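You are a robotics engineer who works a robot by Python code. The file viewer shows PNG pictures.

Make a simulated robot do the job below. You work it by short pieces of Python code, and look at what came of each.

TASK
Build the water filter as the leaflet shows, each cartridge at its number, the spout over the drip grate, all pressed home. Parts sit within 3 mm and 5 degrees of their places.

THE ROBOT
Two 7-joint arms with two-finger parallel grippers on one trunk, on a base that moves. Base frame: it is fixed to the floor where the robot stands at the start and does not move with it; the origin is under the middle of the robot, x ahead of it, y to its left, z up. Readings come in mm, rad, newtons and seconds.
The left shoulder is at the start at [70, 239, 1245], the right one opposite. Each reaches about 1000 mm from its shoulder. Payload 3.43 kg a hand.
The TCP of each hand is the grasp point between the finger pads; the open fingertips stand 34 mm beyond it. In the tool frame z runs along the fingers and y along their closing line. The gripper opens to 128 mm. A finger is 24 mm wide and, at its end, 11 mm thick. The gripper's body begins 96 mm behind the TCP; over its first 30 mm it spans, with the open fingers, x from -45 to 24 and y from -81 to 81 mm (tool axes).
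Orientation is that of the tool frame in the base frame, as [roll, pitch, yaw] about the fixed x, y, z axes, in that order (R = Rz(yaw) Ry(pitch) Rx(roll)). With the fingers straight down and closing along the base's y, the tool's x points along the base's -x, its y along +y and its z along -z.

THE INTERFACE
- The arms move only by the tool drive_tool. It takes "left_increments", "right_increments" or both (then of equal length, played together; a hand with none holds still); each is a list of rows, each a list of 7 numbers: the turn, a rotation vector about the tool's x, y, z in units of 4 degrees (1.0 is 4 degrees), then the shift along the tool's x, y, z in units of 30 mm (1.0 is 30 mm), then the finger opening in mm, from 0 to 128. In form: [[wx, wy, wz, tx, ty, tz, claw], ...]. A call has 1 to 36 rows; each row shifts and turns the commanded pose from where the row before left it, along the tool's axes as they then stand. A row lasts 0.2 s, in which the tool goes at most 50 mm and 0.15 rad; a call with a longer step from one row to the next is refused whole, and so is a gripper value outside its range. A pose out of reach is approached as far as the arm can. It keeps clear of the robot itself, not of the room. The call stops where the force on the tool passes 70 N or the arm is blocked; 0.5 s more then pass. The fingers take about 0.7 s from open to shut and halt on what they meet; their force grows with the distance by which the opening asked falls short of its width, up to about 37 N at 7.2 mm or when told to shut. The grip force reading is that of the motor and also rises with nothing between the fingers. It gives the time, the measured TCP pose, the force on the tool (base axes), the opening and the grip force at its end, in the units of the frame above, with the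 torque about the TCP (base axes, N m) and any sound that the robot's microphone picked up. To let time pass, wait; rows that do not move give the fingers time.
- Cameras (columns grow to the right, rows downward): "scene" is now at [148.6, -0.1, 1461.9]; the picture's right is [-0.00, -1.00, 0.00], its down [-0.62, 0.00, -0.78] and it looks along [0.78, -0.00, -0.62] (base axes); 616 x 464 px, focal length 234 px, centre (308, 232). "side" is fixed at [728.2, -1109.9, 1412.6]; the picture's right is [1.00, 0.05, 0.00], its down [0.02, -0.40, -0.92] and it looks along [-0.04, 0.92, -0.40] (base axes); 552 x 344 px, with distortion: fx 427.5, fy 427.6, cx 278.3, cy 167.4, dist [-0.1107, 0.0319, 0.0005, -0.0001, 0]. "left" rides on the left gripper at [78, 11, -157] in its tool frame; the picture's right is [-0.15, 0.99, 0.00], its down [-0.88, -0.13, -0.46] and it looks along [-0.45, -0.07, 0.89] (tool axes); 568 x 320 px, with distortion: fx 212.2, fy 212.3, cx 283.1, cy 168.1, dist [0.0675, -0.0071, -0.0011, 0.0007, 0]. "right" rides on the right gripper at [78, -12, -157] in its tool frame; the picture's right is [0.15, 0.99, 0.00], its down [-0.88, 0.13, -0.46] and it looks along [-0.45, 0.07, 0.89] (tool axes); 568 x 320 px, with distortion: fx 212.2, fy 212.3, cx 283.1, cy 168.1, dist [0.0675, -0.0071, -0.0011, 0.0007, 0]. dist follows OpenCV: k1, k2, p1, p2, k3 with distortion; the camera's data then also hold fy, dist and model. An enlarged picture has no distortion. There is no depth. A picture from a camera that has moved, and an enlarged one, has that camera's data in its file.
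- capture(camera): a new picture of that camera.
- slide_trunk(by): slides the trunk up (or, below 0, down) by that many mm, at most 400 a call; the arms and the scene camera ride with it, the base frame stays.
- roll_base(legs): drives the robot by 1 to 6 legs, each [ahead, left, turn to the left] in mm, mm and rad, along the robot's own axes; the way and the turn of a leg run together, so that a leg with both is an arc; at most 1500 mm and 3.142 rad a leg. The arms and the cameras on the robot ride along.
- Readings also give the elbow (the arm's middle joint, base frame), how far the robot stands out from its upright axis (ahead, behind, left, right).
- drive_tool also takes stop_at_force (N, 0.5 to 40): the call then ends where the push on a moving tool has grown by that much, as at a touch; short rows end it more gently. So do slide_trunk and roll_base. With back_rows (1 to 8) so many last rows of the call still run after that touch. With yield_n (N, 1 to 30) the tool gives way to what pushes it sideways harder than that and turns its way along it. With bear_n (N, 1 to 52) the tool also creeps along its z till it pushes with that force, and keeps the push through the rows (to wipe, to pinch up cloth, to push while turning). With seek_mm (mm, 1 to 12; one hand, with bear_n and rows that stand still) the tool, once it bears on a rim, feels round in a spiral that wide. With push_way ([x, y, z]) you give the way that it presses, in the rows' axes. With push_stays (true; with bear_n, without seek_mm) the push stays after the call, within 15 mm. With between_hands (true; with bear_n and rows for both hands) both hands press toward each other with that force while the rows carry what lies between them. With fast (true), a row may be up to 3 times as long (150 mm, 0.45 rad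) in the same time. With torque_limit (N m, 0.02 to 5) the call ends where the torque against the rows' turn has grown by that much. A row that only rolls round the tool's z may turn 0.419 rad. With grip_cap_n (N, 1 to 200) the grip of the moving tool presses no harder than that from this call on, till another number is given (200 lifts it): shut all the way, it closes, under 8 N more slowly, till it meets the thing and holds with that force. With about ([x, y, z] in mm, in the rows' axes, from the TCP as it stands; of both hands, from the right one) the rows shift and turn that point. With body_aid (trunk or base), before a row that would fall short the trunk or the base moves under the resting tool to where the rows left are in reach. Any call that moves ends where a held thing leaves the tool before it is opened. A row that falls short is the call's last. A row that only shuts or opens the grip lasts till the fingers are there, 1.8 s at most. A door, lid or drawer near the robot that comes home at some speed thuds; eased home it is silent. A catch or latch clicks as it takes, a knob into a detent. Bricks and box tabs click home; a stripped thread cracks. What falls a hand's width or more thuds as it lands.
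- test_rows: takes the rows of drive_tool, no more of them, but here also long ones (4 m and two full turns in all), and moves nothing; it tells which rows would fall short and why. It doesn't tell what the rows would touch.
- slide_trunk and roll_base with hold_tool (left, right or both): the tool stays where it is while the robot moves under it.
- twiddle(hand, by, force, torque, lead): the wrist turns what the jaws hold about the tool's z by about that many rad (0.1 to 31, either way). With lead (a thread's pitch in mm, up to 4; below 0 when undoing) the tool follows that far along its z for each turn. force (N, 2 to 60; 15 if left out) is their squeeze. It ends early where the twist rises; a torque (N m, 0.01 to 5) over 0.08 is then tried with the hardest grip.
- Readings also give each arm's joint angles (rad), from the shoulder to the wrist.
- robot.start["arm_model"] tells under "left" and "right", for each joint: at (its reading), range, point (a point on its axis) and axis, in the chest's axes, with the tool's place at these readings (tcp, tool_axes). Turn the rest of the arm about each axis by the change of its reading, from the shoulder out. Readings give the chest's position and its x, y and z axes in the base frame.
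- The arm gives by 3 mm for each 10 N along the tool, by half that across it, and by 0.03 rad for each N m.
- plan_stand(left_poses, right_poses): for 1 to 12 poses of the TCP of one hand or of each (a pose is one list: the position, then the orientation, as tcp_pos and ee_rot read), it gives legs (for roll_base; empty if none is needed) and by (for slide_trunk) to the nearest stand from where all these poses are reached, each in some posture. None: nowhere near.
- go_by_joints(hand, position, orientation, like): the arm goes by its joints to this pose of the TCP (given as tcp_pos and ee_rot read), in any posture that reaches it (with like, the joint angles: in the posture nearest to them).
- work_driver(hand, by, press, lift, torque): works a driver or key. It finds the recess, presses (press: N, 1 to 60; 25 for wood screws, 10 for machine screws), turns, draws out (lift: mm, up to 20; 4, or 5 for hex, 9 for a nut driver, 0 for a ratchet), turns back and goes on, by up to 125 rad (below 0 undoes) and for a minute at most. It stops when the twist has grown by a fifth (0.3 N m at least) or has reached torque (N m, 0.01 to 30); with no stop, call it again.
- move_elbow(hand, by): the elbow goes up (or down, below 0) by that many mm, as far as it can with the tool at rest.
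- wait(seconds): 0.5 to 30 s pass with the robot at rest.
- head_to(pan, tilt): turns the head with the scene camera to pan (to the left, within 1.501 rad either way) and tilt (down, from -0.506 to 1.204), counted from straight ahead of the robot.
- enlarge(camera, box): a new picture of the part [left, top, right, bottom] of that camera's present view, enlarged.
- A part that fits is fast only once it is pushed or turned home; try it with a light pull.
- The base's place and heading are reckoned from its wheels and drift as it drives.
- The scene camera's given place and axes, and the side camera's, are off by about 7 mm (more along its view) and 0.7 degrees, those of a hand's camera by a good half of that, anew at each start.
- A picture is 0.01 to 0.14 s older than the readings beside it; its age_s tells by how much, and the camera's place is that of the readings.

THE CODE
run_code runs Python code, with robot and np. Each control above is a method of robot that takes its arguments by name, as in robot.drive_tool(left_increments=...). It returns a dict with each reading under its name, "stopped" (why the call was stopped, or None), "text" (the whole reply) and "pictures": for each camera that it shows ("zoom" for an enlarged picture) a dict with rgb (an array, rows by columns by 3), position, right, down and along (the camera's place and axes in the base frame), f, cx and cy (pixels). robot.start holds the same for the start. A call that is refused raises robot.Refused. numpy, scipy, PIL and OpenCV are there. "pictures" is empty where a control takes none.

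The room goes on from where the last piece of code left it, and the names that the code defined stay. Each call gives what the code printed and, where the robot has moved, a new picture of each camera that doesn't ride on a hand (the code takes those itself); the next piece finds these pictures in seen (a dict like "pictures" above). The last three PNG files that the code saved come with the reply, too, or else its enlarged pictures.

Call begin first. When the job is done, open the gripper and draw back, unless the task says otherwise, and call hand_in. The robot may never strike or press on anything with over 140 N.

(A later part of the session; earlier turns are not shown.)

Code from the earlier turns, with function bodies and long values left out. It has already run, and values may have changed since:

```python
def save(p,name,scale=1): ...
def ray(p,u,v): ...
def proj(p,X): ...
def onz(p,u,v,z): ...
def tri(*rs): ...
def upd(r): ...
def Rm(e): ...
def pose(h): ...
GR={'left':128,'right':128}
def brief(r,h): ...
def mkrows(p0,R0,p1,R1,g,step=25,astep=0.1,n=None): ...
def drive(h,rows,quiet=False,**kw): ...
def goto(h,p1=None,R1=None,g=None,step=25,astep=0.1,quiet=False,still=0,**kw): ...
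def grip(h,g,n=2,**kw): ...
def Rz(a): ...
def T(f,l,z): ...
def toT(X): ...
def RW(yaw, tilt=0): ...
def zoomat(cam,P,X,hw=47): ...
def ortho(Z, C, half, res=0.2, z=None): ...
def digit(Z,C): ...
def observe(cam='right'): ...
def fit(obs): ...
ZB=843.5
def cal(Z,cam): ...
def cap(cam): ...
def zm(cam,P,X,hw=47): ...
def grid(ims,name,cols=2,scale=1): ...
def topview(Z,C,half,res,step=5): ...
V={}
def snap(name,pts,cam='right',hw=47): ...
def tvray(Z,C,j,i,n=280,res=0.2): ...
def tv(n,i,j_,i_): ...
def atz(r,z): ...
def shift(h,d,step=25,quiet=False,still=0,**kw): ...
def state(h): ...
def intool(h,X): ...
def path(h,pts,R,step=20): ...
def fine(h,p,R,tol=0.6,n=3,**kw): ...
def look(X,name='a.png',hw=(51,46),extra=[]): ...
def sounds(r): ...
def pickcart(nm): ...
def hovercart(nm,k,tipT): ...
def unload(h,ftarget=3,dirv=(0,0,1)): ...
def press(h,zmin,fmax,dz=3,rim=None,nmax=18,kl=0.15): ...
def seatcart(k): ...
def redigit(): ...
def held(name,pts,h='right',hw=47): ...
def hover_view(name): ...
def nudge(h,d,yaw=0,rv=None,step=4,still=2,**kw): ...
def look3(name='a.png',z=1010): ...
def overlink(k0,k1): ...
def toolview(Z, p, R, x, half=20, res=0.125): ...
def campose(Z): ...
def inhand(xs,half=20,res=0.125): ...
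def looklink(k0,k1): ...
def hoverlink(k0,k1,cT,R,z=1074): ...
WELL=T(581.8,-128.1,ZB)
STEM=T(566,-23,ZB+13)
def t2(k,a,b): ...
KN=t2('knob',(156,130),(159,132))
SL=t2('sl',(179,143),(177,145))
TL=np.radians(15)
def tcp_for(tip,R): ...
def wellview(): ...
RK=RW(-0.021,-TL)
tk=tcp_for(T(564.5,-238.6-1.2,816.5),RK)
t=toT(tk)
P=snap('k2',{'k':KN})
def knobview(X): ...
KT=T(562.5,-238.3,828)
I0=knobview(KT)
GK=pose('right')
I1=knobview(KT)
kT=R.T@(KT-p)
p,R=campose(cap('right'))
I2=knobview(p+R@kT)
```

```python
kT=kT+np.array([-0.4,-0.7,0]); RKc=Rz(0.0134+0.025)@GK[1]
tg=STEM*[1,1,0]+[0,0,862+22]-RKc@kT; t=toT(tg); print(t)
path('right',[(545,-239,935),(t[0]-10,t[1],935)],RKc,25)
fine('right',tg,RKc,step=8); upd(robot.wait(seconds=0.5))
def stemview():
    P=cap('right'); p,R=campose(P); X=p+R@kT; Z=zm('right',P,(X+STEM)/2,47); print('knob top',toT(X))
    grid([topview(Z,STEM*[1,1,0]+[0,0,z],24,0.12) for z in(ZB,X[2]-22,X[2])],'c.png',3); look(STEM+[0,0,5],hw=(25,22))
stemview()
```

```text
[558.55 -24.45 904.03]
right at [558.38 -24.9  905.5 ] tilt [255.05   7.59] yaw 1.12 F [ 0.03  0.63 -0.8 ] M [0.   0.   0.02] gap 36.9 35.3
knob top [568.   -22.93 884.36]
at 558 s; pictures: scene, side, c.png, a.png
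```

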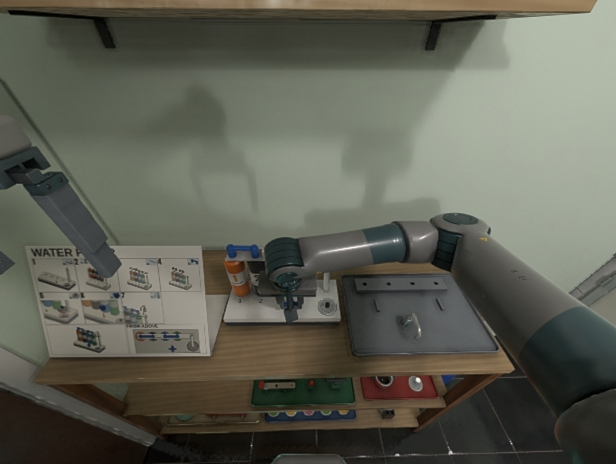

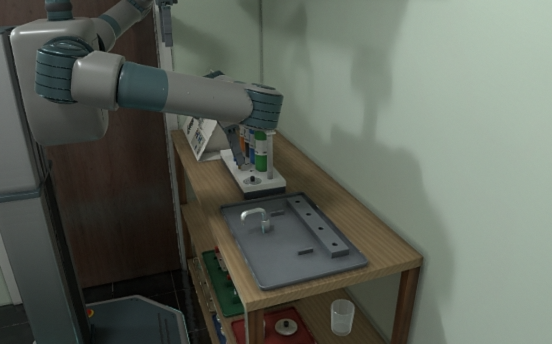

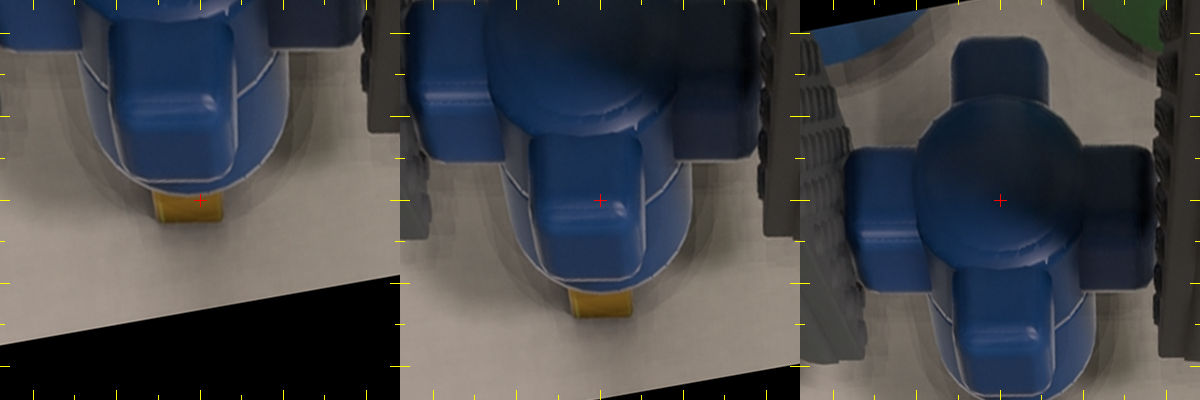

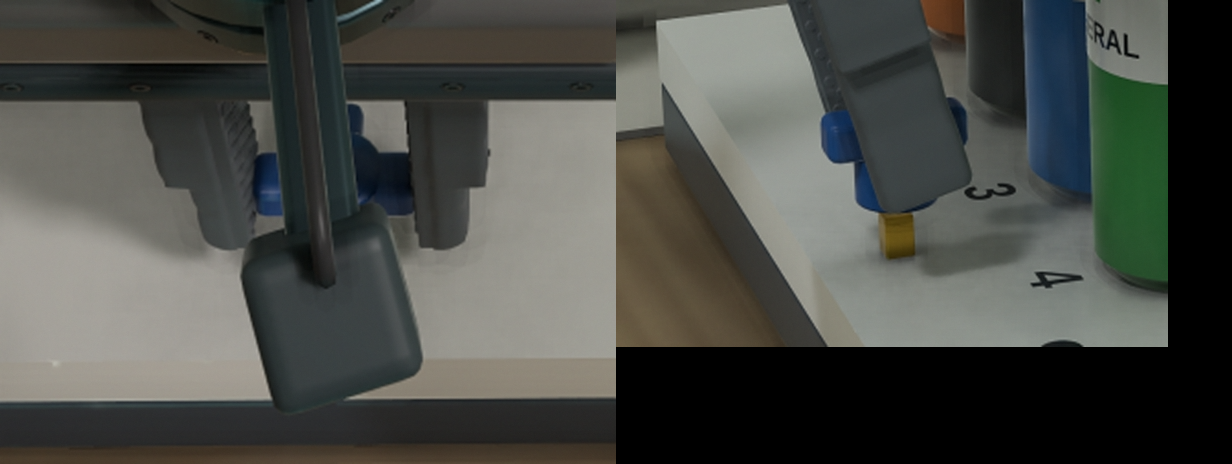

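```python
nudge('right',[0.7,1.1,-3])
ok=press('right',880,22,dz=2,rim=(893,6),nmax=22); stemview()
```

```text
right at [558.85 -23.69 902.2 ] tilt [255.05   7.59] yaw 1.12 F [ 0.16 -1.24 -0.1 ] M [ 0.02 -0.01 -0.01] gap 36.9 34.9
   [558.94 -25.12 899.  ] F [-0.17  0.39 -0.6 ] M [-0.02 -0.02 -0.01]
   [559.63 -23.89 897.2 ] F [-0.1  -1.36  0.7 ] M [ 0.04  0.01 -0.01]
   [558.   -26.15 895.3 ] F [-0.91 -0.4   0.1 ] M [ 0.01  0.04 -0.01]
   [559.28 -23.97 892.3 ] F [-1.43 -0.09 -0.3 ] M [-0.01  0.    0.02]
   [557.71 -24.97 891.8 ] F [0.55 0.32 1.  ] M [ 0.01 -0.05  0.01]
   [559.03 -25.16 889.5 ] F [0.96 0.81 0.6 ] M [ 0.02 -0.02  0.02]
   >> heard: snap
   [558.76 -24.19 888.9 ] F [1.07 0.55 3.3 ] M [-0.06 -0.12 -0.02]
   [558.76 -24.19 888.9 ] F [-0.53 -0.54  6.4 ] M [-0.05 -0.09  0.02]
   [558.67 -24.16 888.8 ] F [ 0.35 -1.31 14.1 ] M [-0.11 -0.05  0.04]
   [558.8 -24.1 888.8] F [-0.25 -3.12 19.2 ] M [-0.11 -0.11 -0.01]
   [558.71 -24.07 888.8 ] F [-0.43 -3.59 22.6 ] M [-0.09 -0.09  0.01]
knob top [567.67 -23.17 869.32]
at 568 s; pictures: scene, side, c.png, a.png
```

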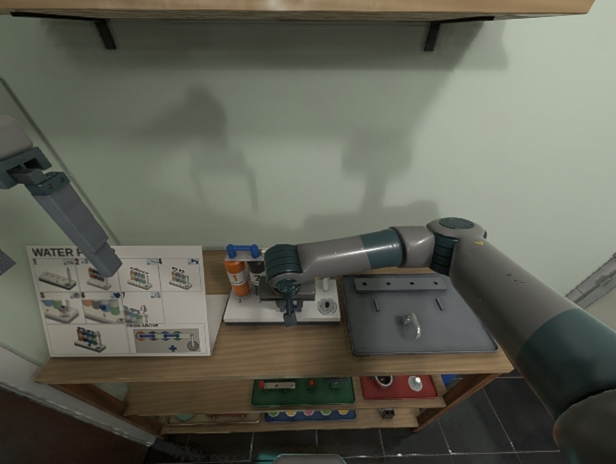

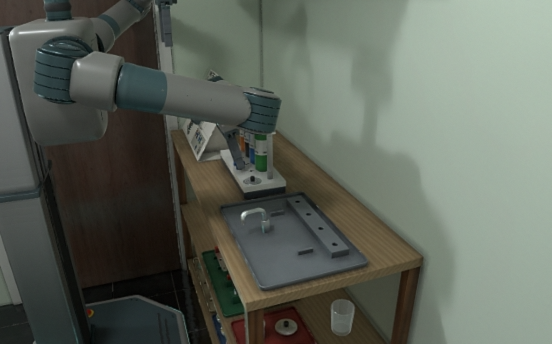

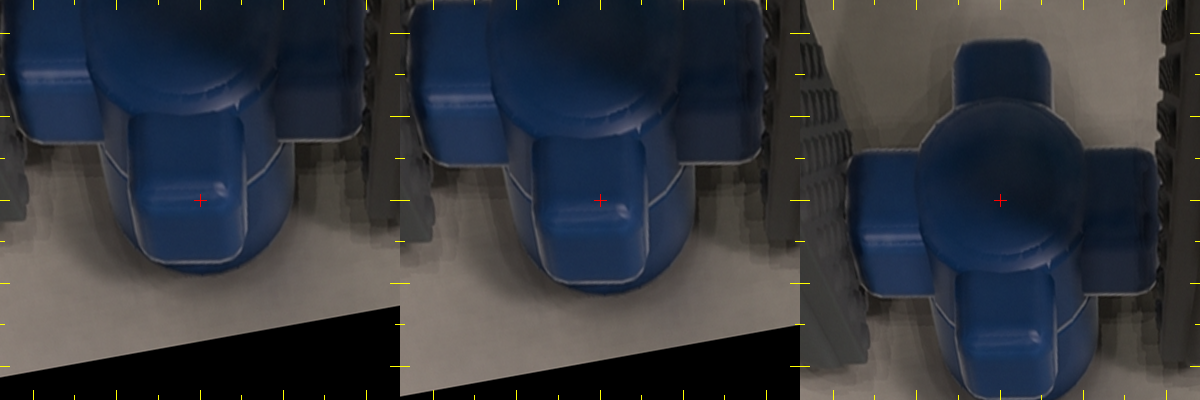

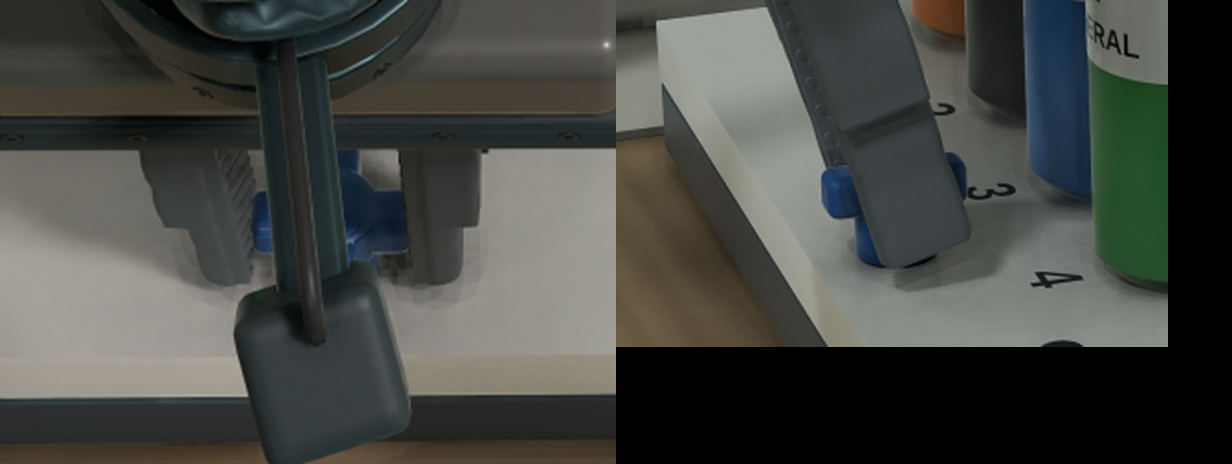

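```python
unload('right'); grip('right',54,quiet=True)
p,R=pose('right'); goto('right',p-R[:,2]*25+[0,0,3],R,step=8,quiet=True); 
p,R=pose('right'); goto('right',p-R[:,2]*50,R,step=15,quiet=True); state('right')
path('right',[(510,-200,975)],RKc,25)
RS=RW(0.02); GR['right']=42
path('right',[(553,-358.7,975)],RS,25)
fine('right',T(553,-358.7,925),RS,step=12)
SP={'sl':SL,'mid':T(524,-358.3,872),'noz':T(497,-359,868)}
P=snap('s2',SP); save(P,'b.png',2)
grid([topview(V['s2'][k],SP[k],24,0.15) for k in SP],'c.png',3)
look(T(530,-358,850),hw=(40,40));
```

```text
right at [558.8 -24.1 888.9] tilt [258.03   2.95] yaw 1.01 F [-0.08 -1.04  2.3 ] M [-0.05 -0.19  0.02] gap 36.9 35.7
right at [539.47 -26.37 962.1 ] tilt [257.04   4.7 ] yaw 1.18 F [-0.11 -0.28  0.2 ] M [-0.02  0.02  0.01] gap 53.9 0.0
right at [ 553.79 -358.09  925.7 ] tilt [-2.01  0.56] yaw 0.84 F [-0.64  0.57  0.1 ] M [-0.02 -0.02 -0.02] gap 41.7 0.0
at 581 s; pictures: scene, side, b.png, c.png, a.png
```

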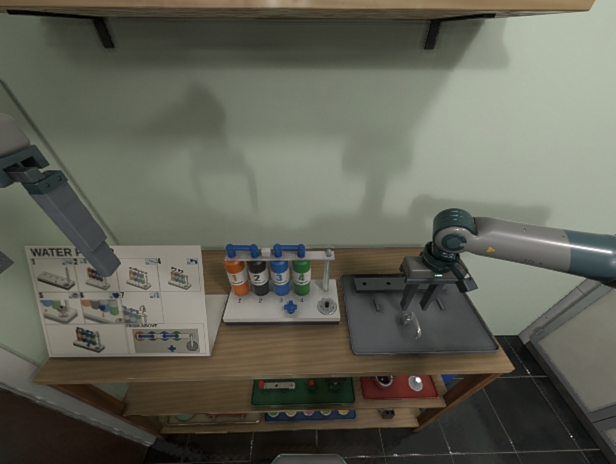

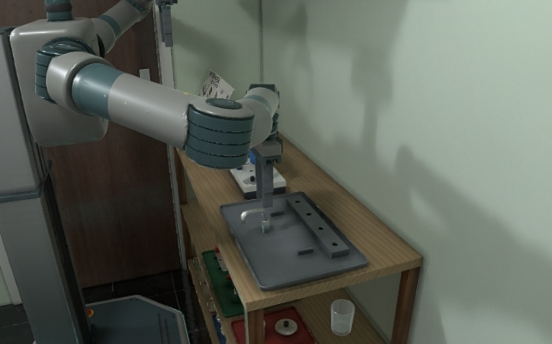

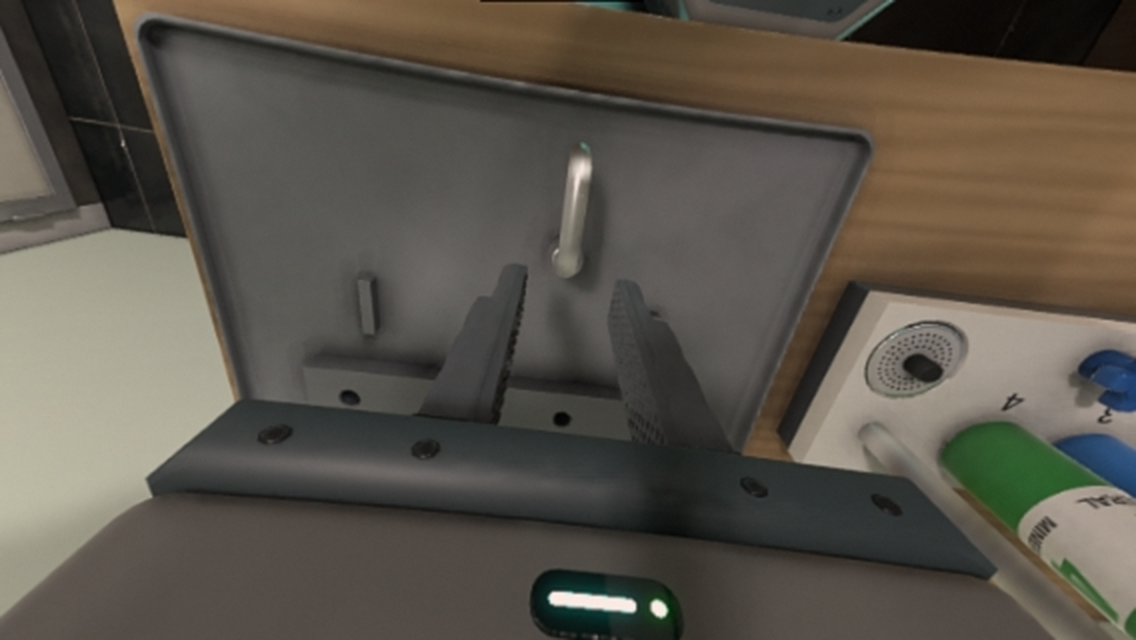

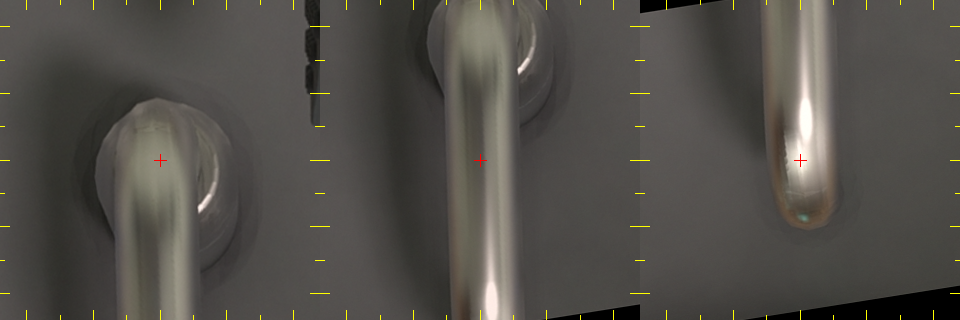

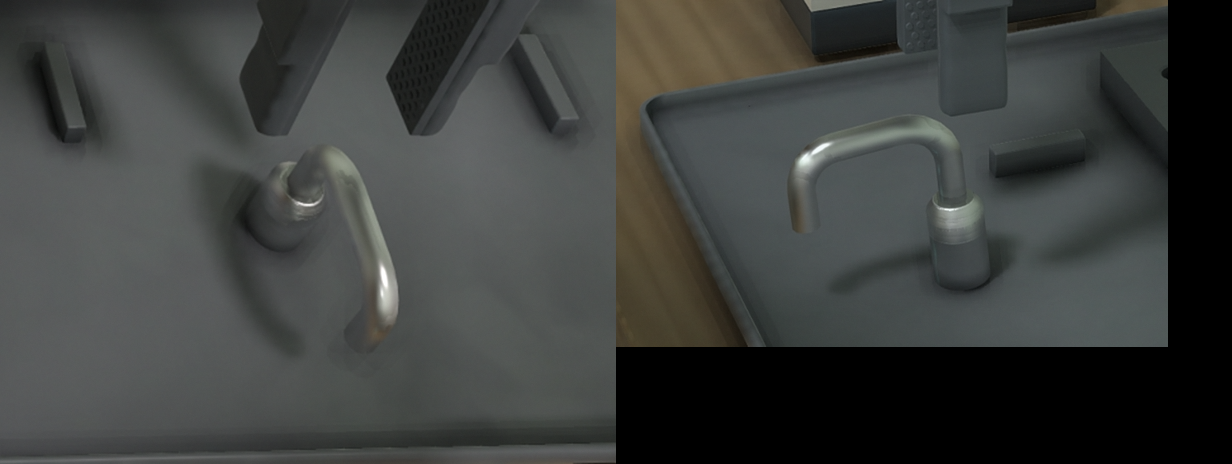

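```python
RS=RW(0.02,-np.radians(4.3))
ts_=tcp_for(T(553.8,-359.2,817),RS)
goto('right',ts_-RS[:,2]*70,RS,quiet=True,step=10)
r=goto('right',ts_-RS[:,2]*6,RS,quiet=True,step=8,stop_at_force=3)
fine('right',ts_,RS); upd(robot.wait(seconds=0.5))
zc=pose('right')[0][2]-843
I0=inhand([(0,0,zc),(30,0,zc-29),(58,0,zc-25)],24,0.15); grid(I0,'c.png',3)
look(T(535,-358,845),hw=(40,35));
```

```text
right at [ 554.04 -359.37  850.  ] tilt [74.87  4.61] yaw 0.78 F [-0.34  0.24 -0.1 ] M [-0.03 -0.01  0.02] gap 41.7 0.0
at 588 s; pictures: scene, side, c.png, a.png
```

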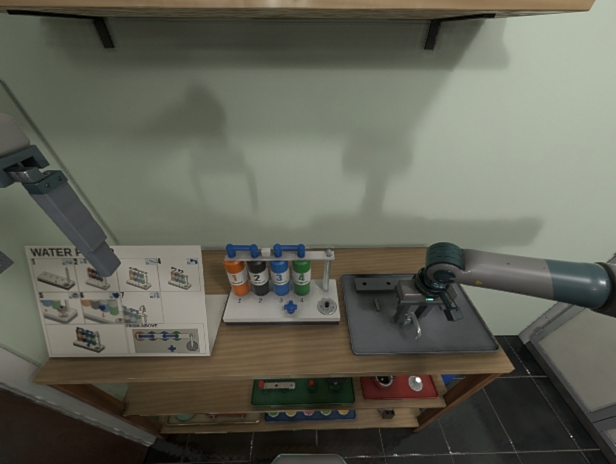

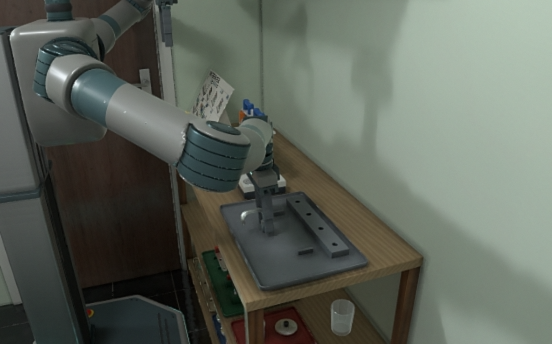

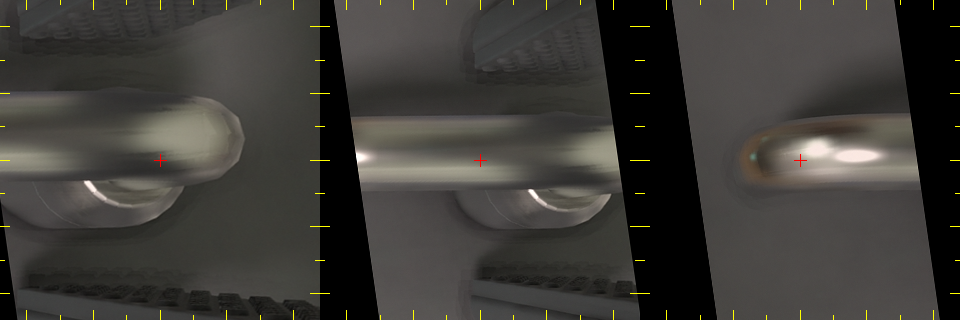

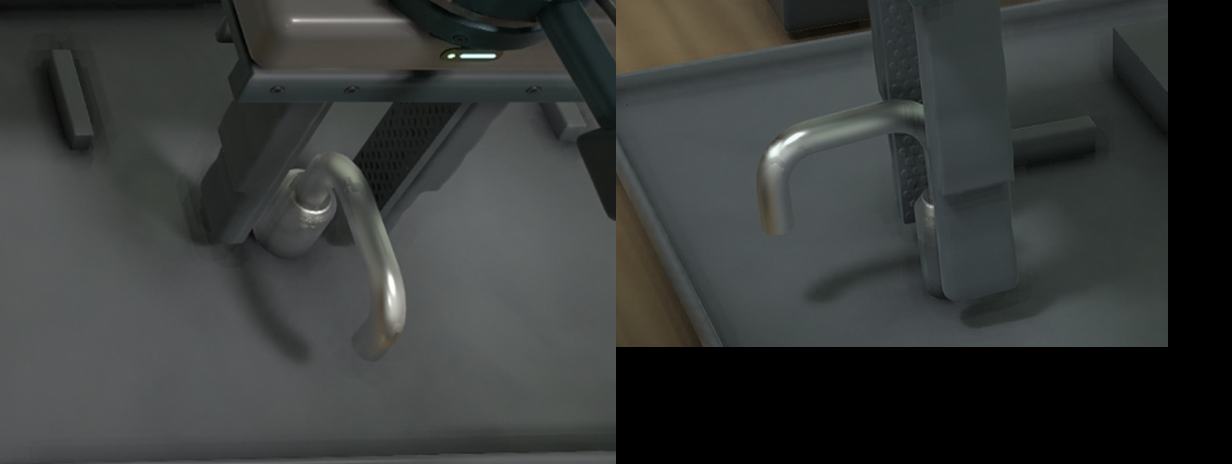

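```python
nudge('right',[-2.8,0,0])
I0=inhand([(0,0,zc),(30,0,zc-29),(58,0,zc-25)],24,0.15)
grip('right',0,n=3,quiet=True,grip_cap_n=6); state('right')
grip('right',0,n=3,quiet=True,grip_cap_n=200); state('right')
GS=pose('right')
p,R=pose('right'); r=goto('right',p-R[:,2]*24,R,step=3,stop_at_force=8,still=1,quiet=True); state('right')
if not r['stopped']:
    shift('right',[0,0,40],step=12,quiet=True)
    goto('right',None,RW(0.0134),quiet=True,still=2); state('right')
upd(robot.wait(seconds=0.5))
I1=inhand([(0,0,zc),(30,0,zc-29),(58,0,zc-25)],24,0.15); grid(I0+I1,'c.png',3)
look(pose('right')[0]+T(-20,0,-20),hw=(50,45));
```

```text
right at [ 550.6  -359.11  852.6 ] tilt [74.87  4.61] yaw 0.78 F [-0.05 -0.41 -0.2 ] M [ 0.    0.03 -0.01] gap 41.7 0.1
right at [ 550.05 -359.97  851.7 ] tilt [70.88  3.84] yaw 1.01 F [0.22 0.02 0.6 ] M [-0.01 -0.01  0.01] gap 21.8 6.7
right at [ 550.05 -359.97  851.7 ] tilt [70.92  1.84] yaw 1.01 F [ 0.7  -1.24  0.2 ] M [-0.   -0.03 -0.01] gap 20.9 35.3
right at [ 547.59 -359.12  875.7 ] tilt [69.89  3.82] yaw 1.01 F [-0.67  0.48 -0.4 ] M [-0.01 -0.02 -0.01] gap 20.9 34.8
right at [ 547.41 -359.59  915.6 ] tilt [3.97 1.66] yaw 0.95 F [ 0.17  0.15 -0.3 ] M [-0.01 -0.01  0.  ] gap 20.9 35.3
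at 596 s; pictures: scene, side, c.png, a.png
```

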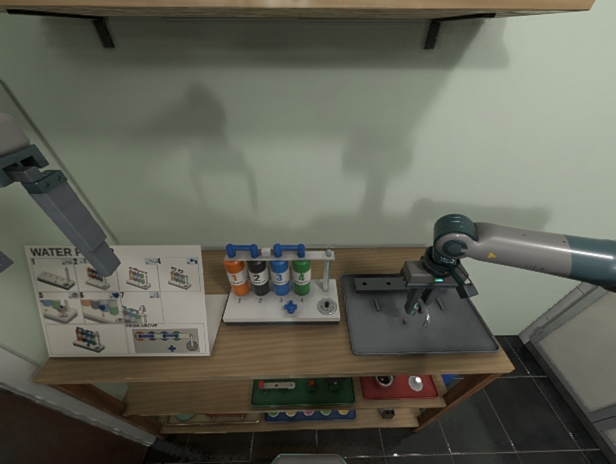

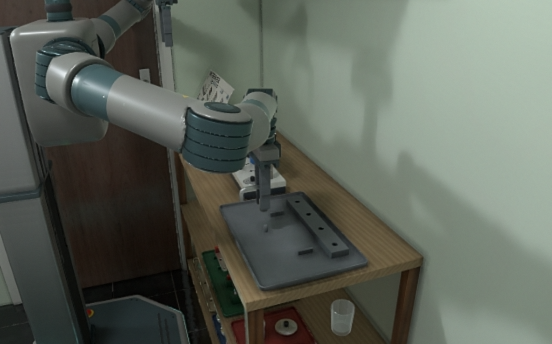

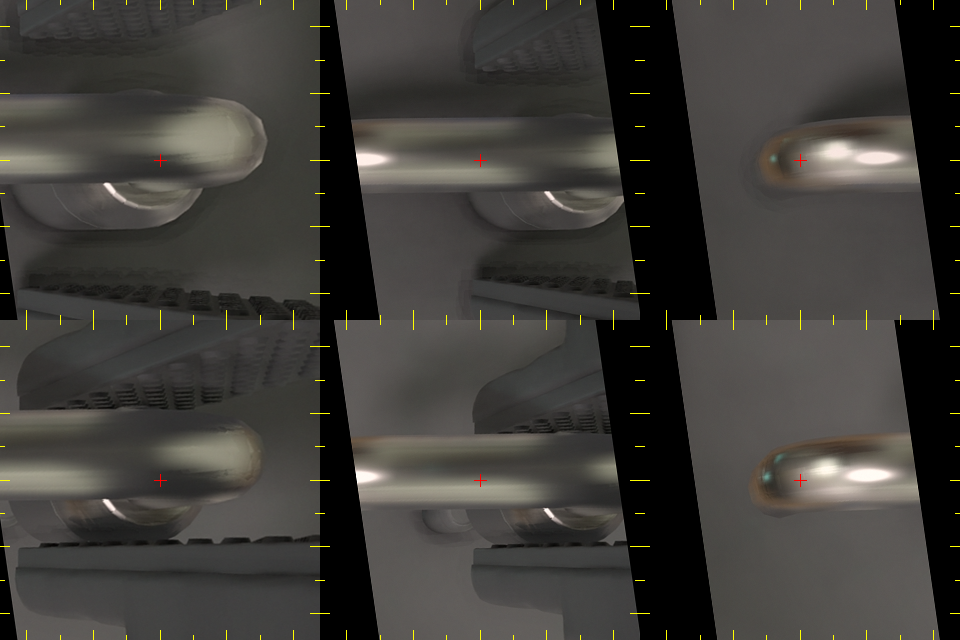

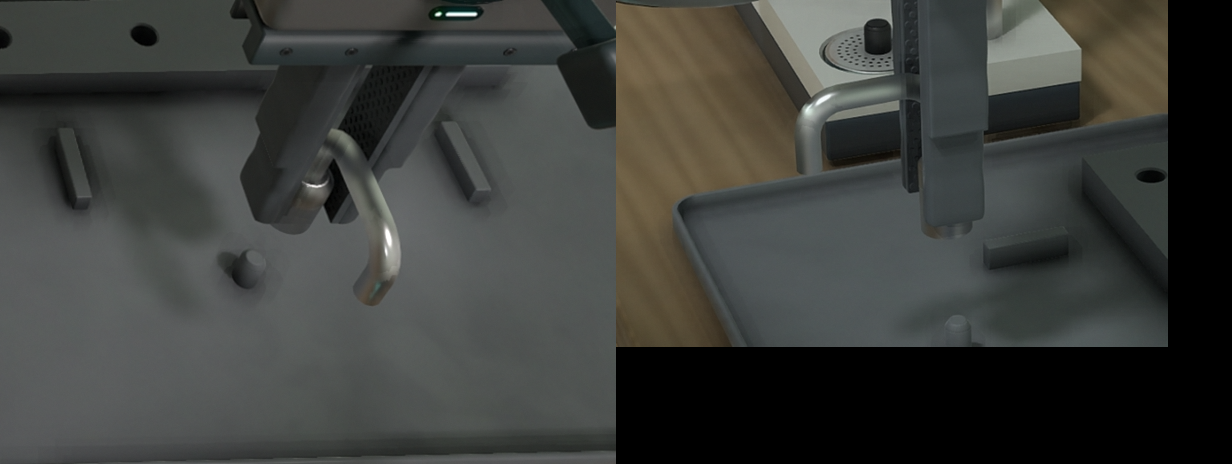

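```python
RSc=RW(0.0134)
path('right',[(548,-359,1000),(600,-220,1095),(639.5,-128.5,1095)],RSc,25)
fine('right',T(639.5,-128.5,1073),RSc,step=8)
def spoutview():
    upd(robot.wait(seconds=0.5)); S=cap('scene'); D=cap('side'); P=cap('right')
    grid([zm('scene',S,T(630,-127,1030),35),zm('side',D,T(615,-127,1040),34),zm('right',P,T(610,-127,1030),70)],'a.png')
spoutview()
```

```text
right at [ 638.95 -128.55 1073.  ] tilt [-5.01  0.33] yaw 0.84 F [ 0.29 -0.65 -0.2 ] M [ 0.   -0.02  0.02] gap 20.9 34.6
at 605 s; pictures: scene, side, a.png
```

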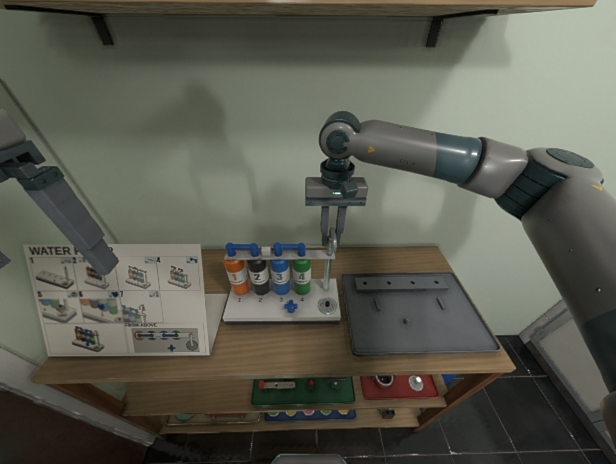

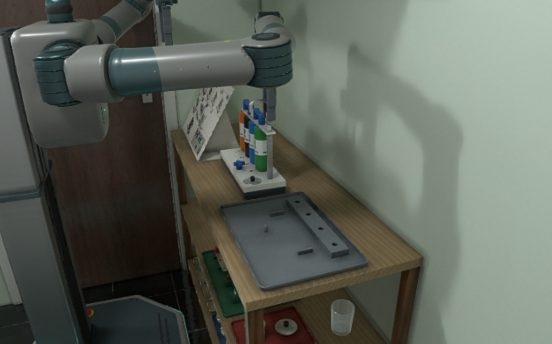

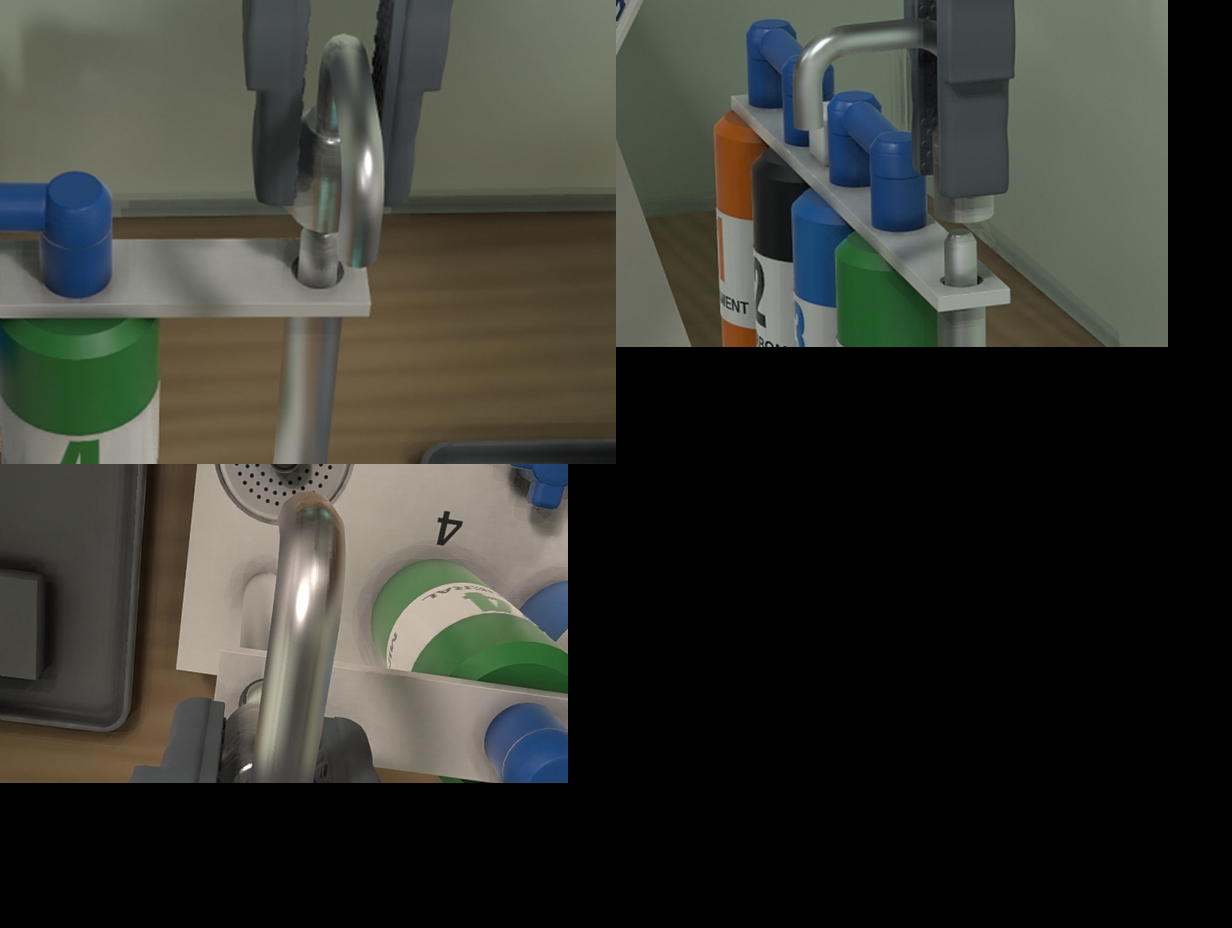

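```python
nudge('right',[-0.7,1.5,-3.5]); spoutview()
```

```text
right at [ 638.9  -127.03 1069.3 ] tilt [-5.01  0.33] yaw 0.84 F [-0.28  0.11 -0.6 ] M [-0.01  0.   -0.02] gap 20.9 34.9
at 606 s; pictures: scene, side, a.png
```

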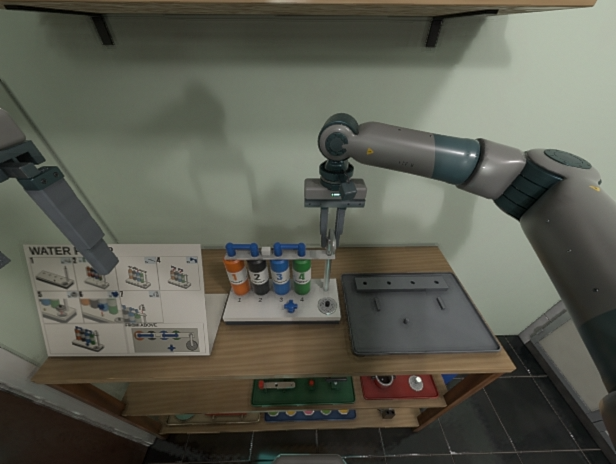

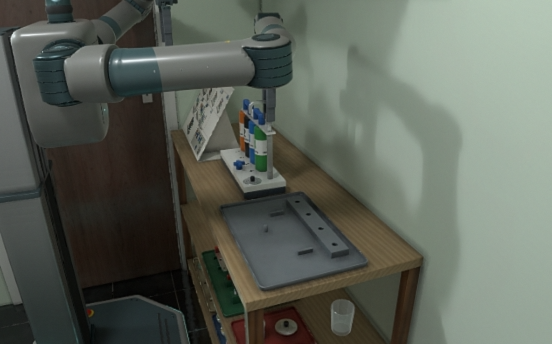

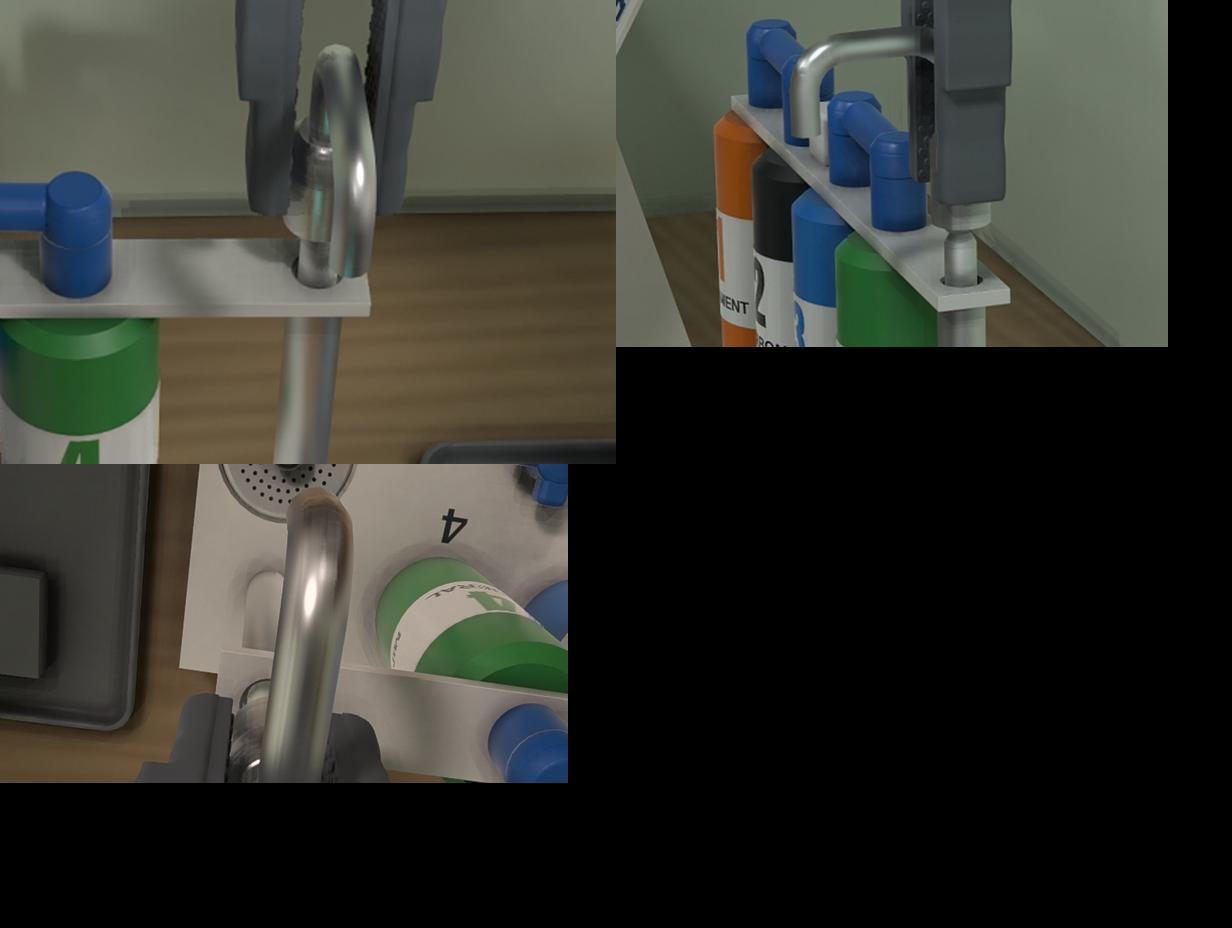

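```python
ok=press('right',1042,22,dz=2.5,rim=(1061,7),nmax=22); spoutview()
```

```text
[ 638.79 -125.92 1069.  ] F [ 0.15 -0.17 -0.2 ] M [ 0.02 -0.02  0.  ]
   [ 639.88 -126.45 1066.  ] F [ 0.34 -0.24 -0.3 ] M [0.   0.01 0.03]
   [ 637.98 -128.29 1062.2 ] F [-0.93 -0.18 -0.1 ] M [-0.   -0.06  0.05]
   [ 638.59 -127.56 1061.1 ] F [-1.26 -0.48 -0.6 ] M [ 0.01 -0.01  0.  ]
   [ 637.99 -126.89 1058.3 ] F [-1.02 -0.14  0.9 ] M [0.01 0.04 0.01]
   [ 639.03 -126.98 1056.1 ] F [-1.14 -0.74 -0.7 ] M [-0.02  0.02 -0.03]
   [ 637.53 -127.25 1053.1 ] F [ 0.02 -0.22 -0.7 ] M [ 0.    0.01 -0.04]
   [ 638.26 -128.39 1050.8 ] F [-0.14 -0.37 -0.2 ] M [-0.01 -0.03  0.03]
   [ 637.9 -126.  1048.6] F [-0.69  0.16 -0.5 ] M [-0.02  0.02 -0.01]
   >> heard: snap
   [ 637.63 -126.43 1048.1 ] F [-0.14 -0.91  6.7 ] M [ 0.01  0.07 -0.03]
   [ 637.63 -126.43 1048.1 ] F [-0.97 -1.12 11.  ] M [-0.01  0.11 -0.03]
   [ 637.63 -126.43 1048.1 ] F [-0.46 -1.75 15.5 ] M [-0.06  0.11 -0.01]
   [ 638.25 -127.32 1047.8 ] F [-2.47 -1.94 21.5 ] M [-0.08  0.1  -0.02]
   [ 637.84 -127.27 1046.3 ] F [ 2.05 -2.73 22.8 ] M [-0.13 -0.06 -0.05]
at 620 s; pictures: scene, side, a.png
```

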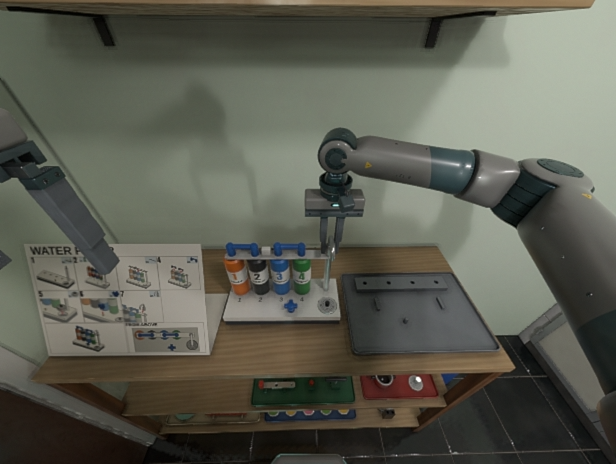

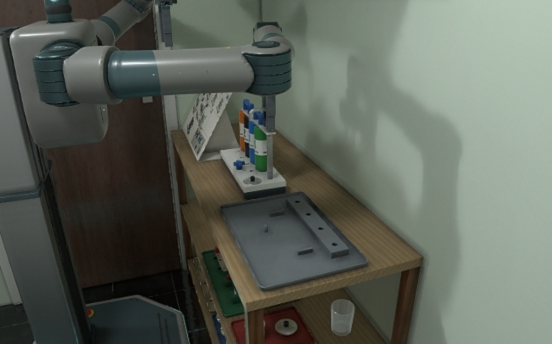

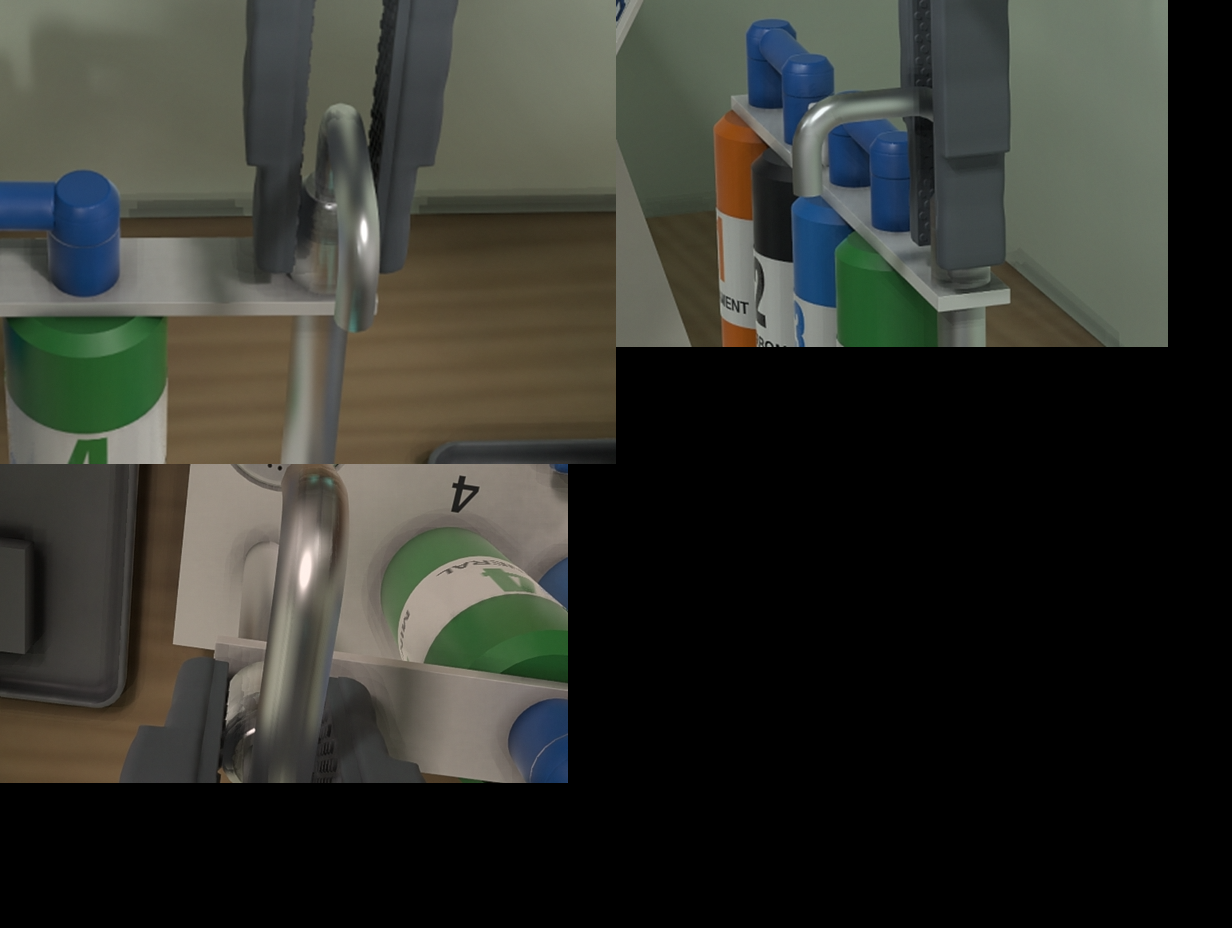

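```python
unload('right'); grip('right',48,quiet=True)
shift('right',[0,0,85],step=10,quiet=True); state('right')
GR['right']=128
goto('right',T(655,-116,1135),RW(0),quiet=True)
FP={'noz':T(582,-128,1066),'arch':T(612,-127.5,1070),'sl':T(639.3,-127,1036),'well':WELL}
P=snap('f1',FP); print(toT(P['position']))
ims=[topview(V['f1'][k],FP[k],30,0.2) for k in FP]
goto('right',T(620,-15,1135),RW(0),quiet=True)
FP2={'knob':T(566,-23,866),'t3':T(638.1,-52,1036),'t2':T(637.3,10.2,1036),'t1':T(636.4,72.4,1036)}
P=snap('f2',FP2); ims+=[topview(V['f2'][k],FP2[k],30,0.2) for k in FP2]
grid(ims,'c.png',4)
path('right',[(500,-150,1140),(470,-380,1150)],RW(0),30)
upd(robot.wait(seconds=2))
S=cap('scene'); D=cap('side')
save(zm('scene',S,T(620,5,930),72),'a.png',2); save(zm('side',D,T(620,-30,950),80),'b.png',2)
```

```text
right at [ 637.94 -127.3  1046.3 ] tilt [5.99 0.49] yaw 0.78 F [ 2.62 -0.16  1.7 ] M [ 0.02 -0.19 -0.03] gap 21.1 34.7
right at [ 638.   -126.58 1129.8 ] tilt [-6.01  0.51] yaw 0.84 F [0.57 0.64 0.  ] M [ 0.    0.01 -0.01] gap 48.2 0.0
[ 575.64 -126.69 1298.57]
at 635 s; pictures: scene, side, c.png, a.png, b.png
```

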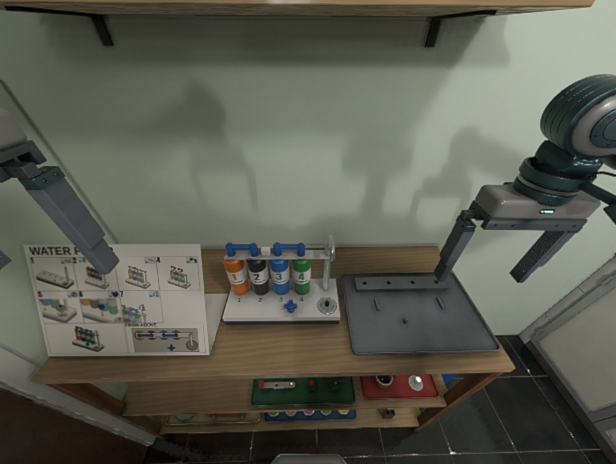

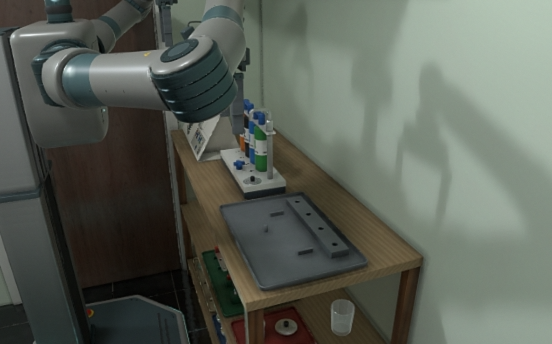

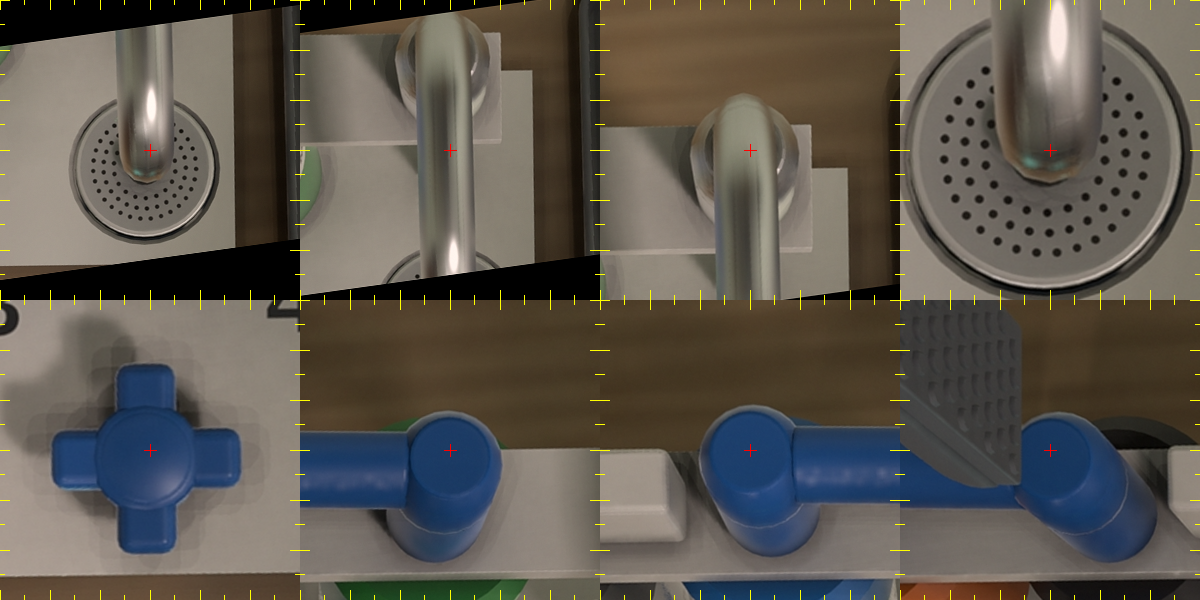

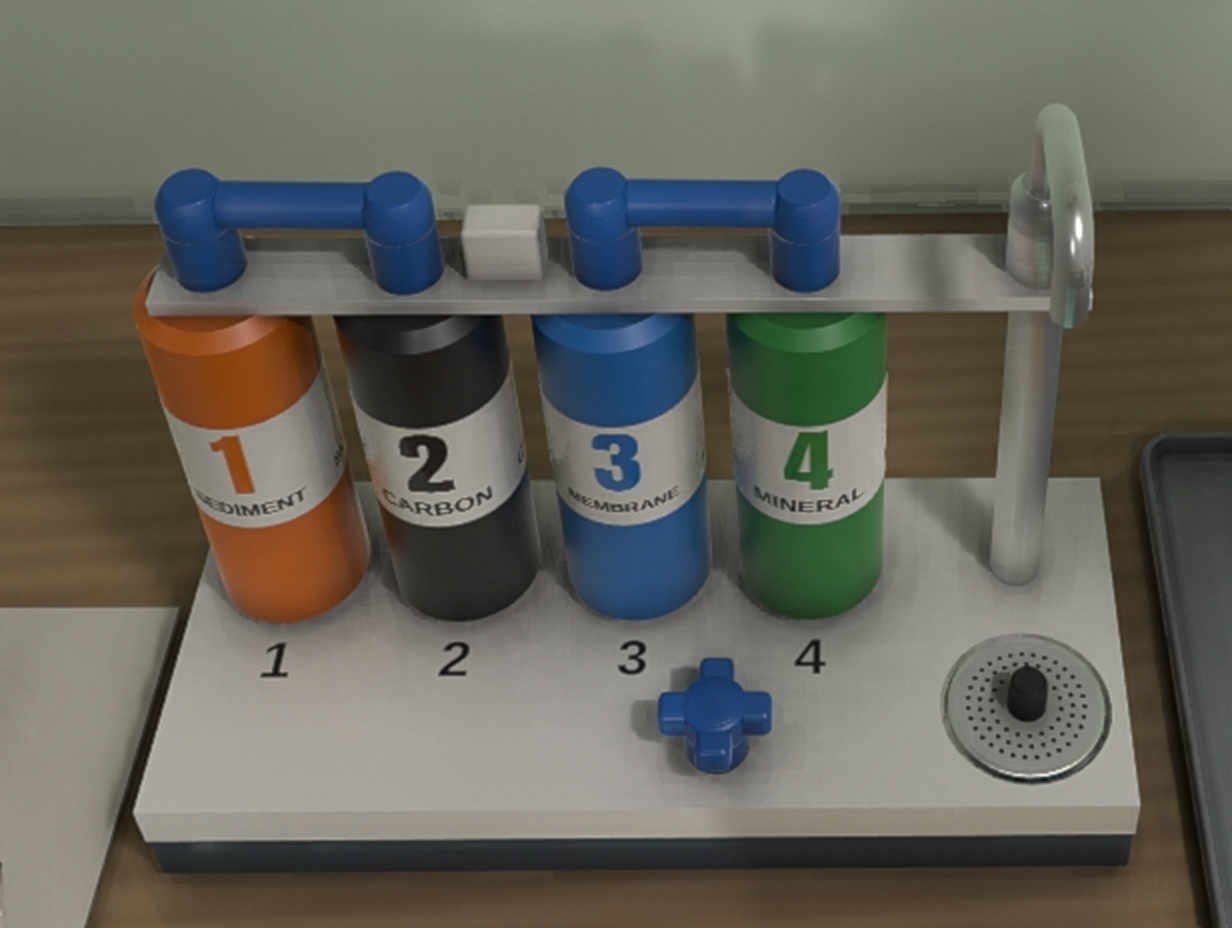

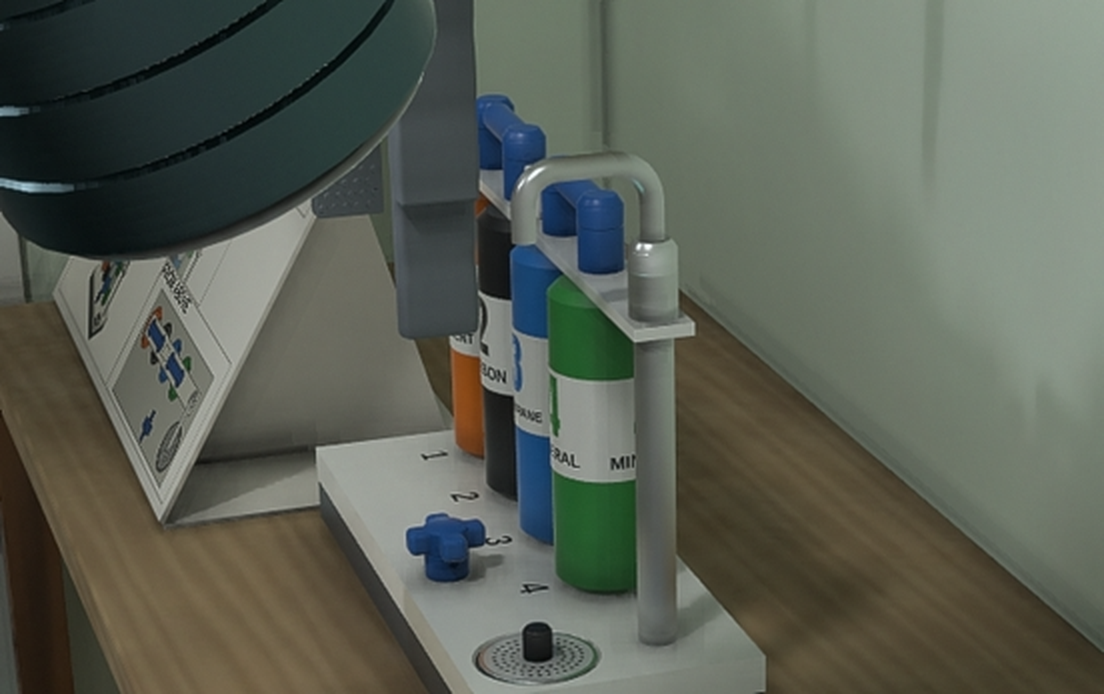

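Request:
hand_in()

```text
Handed in.
```

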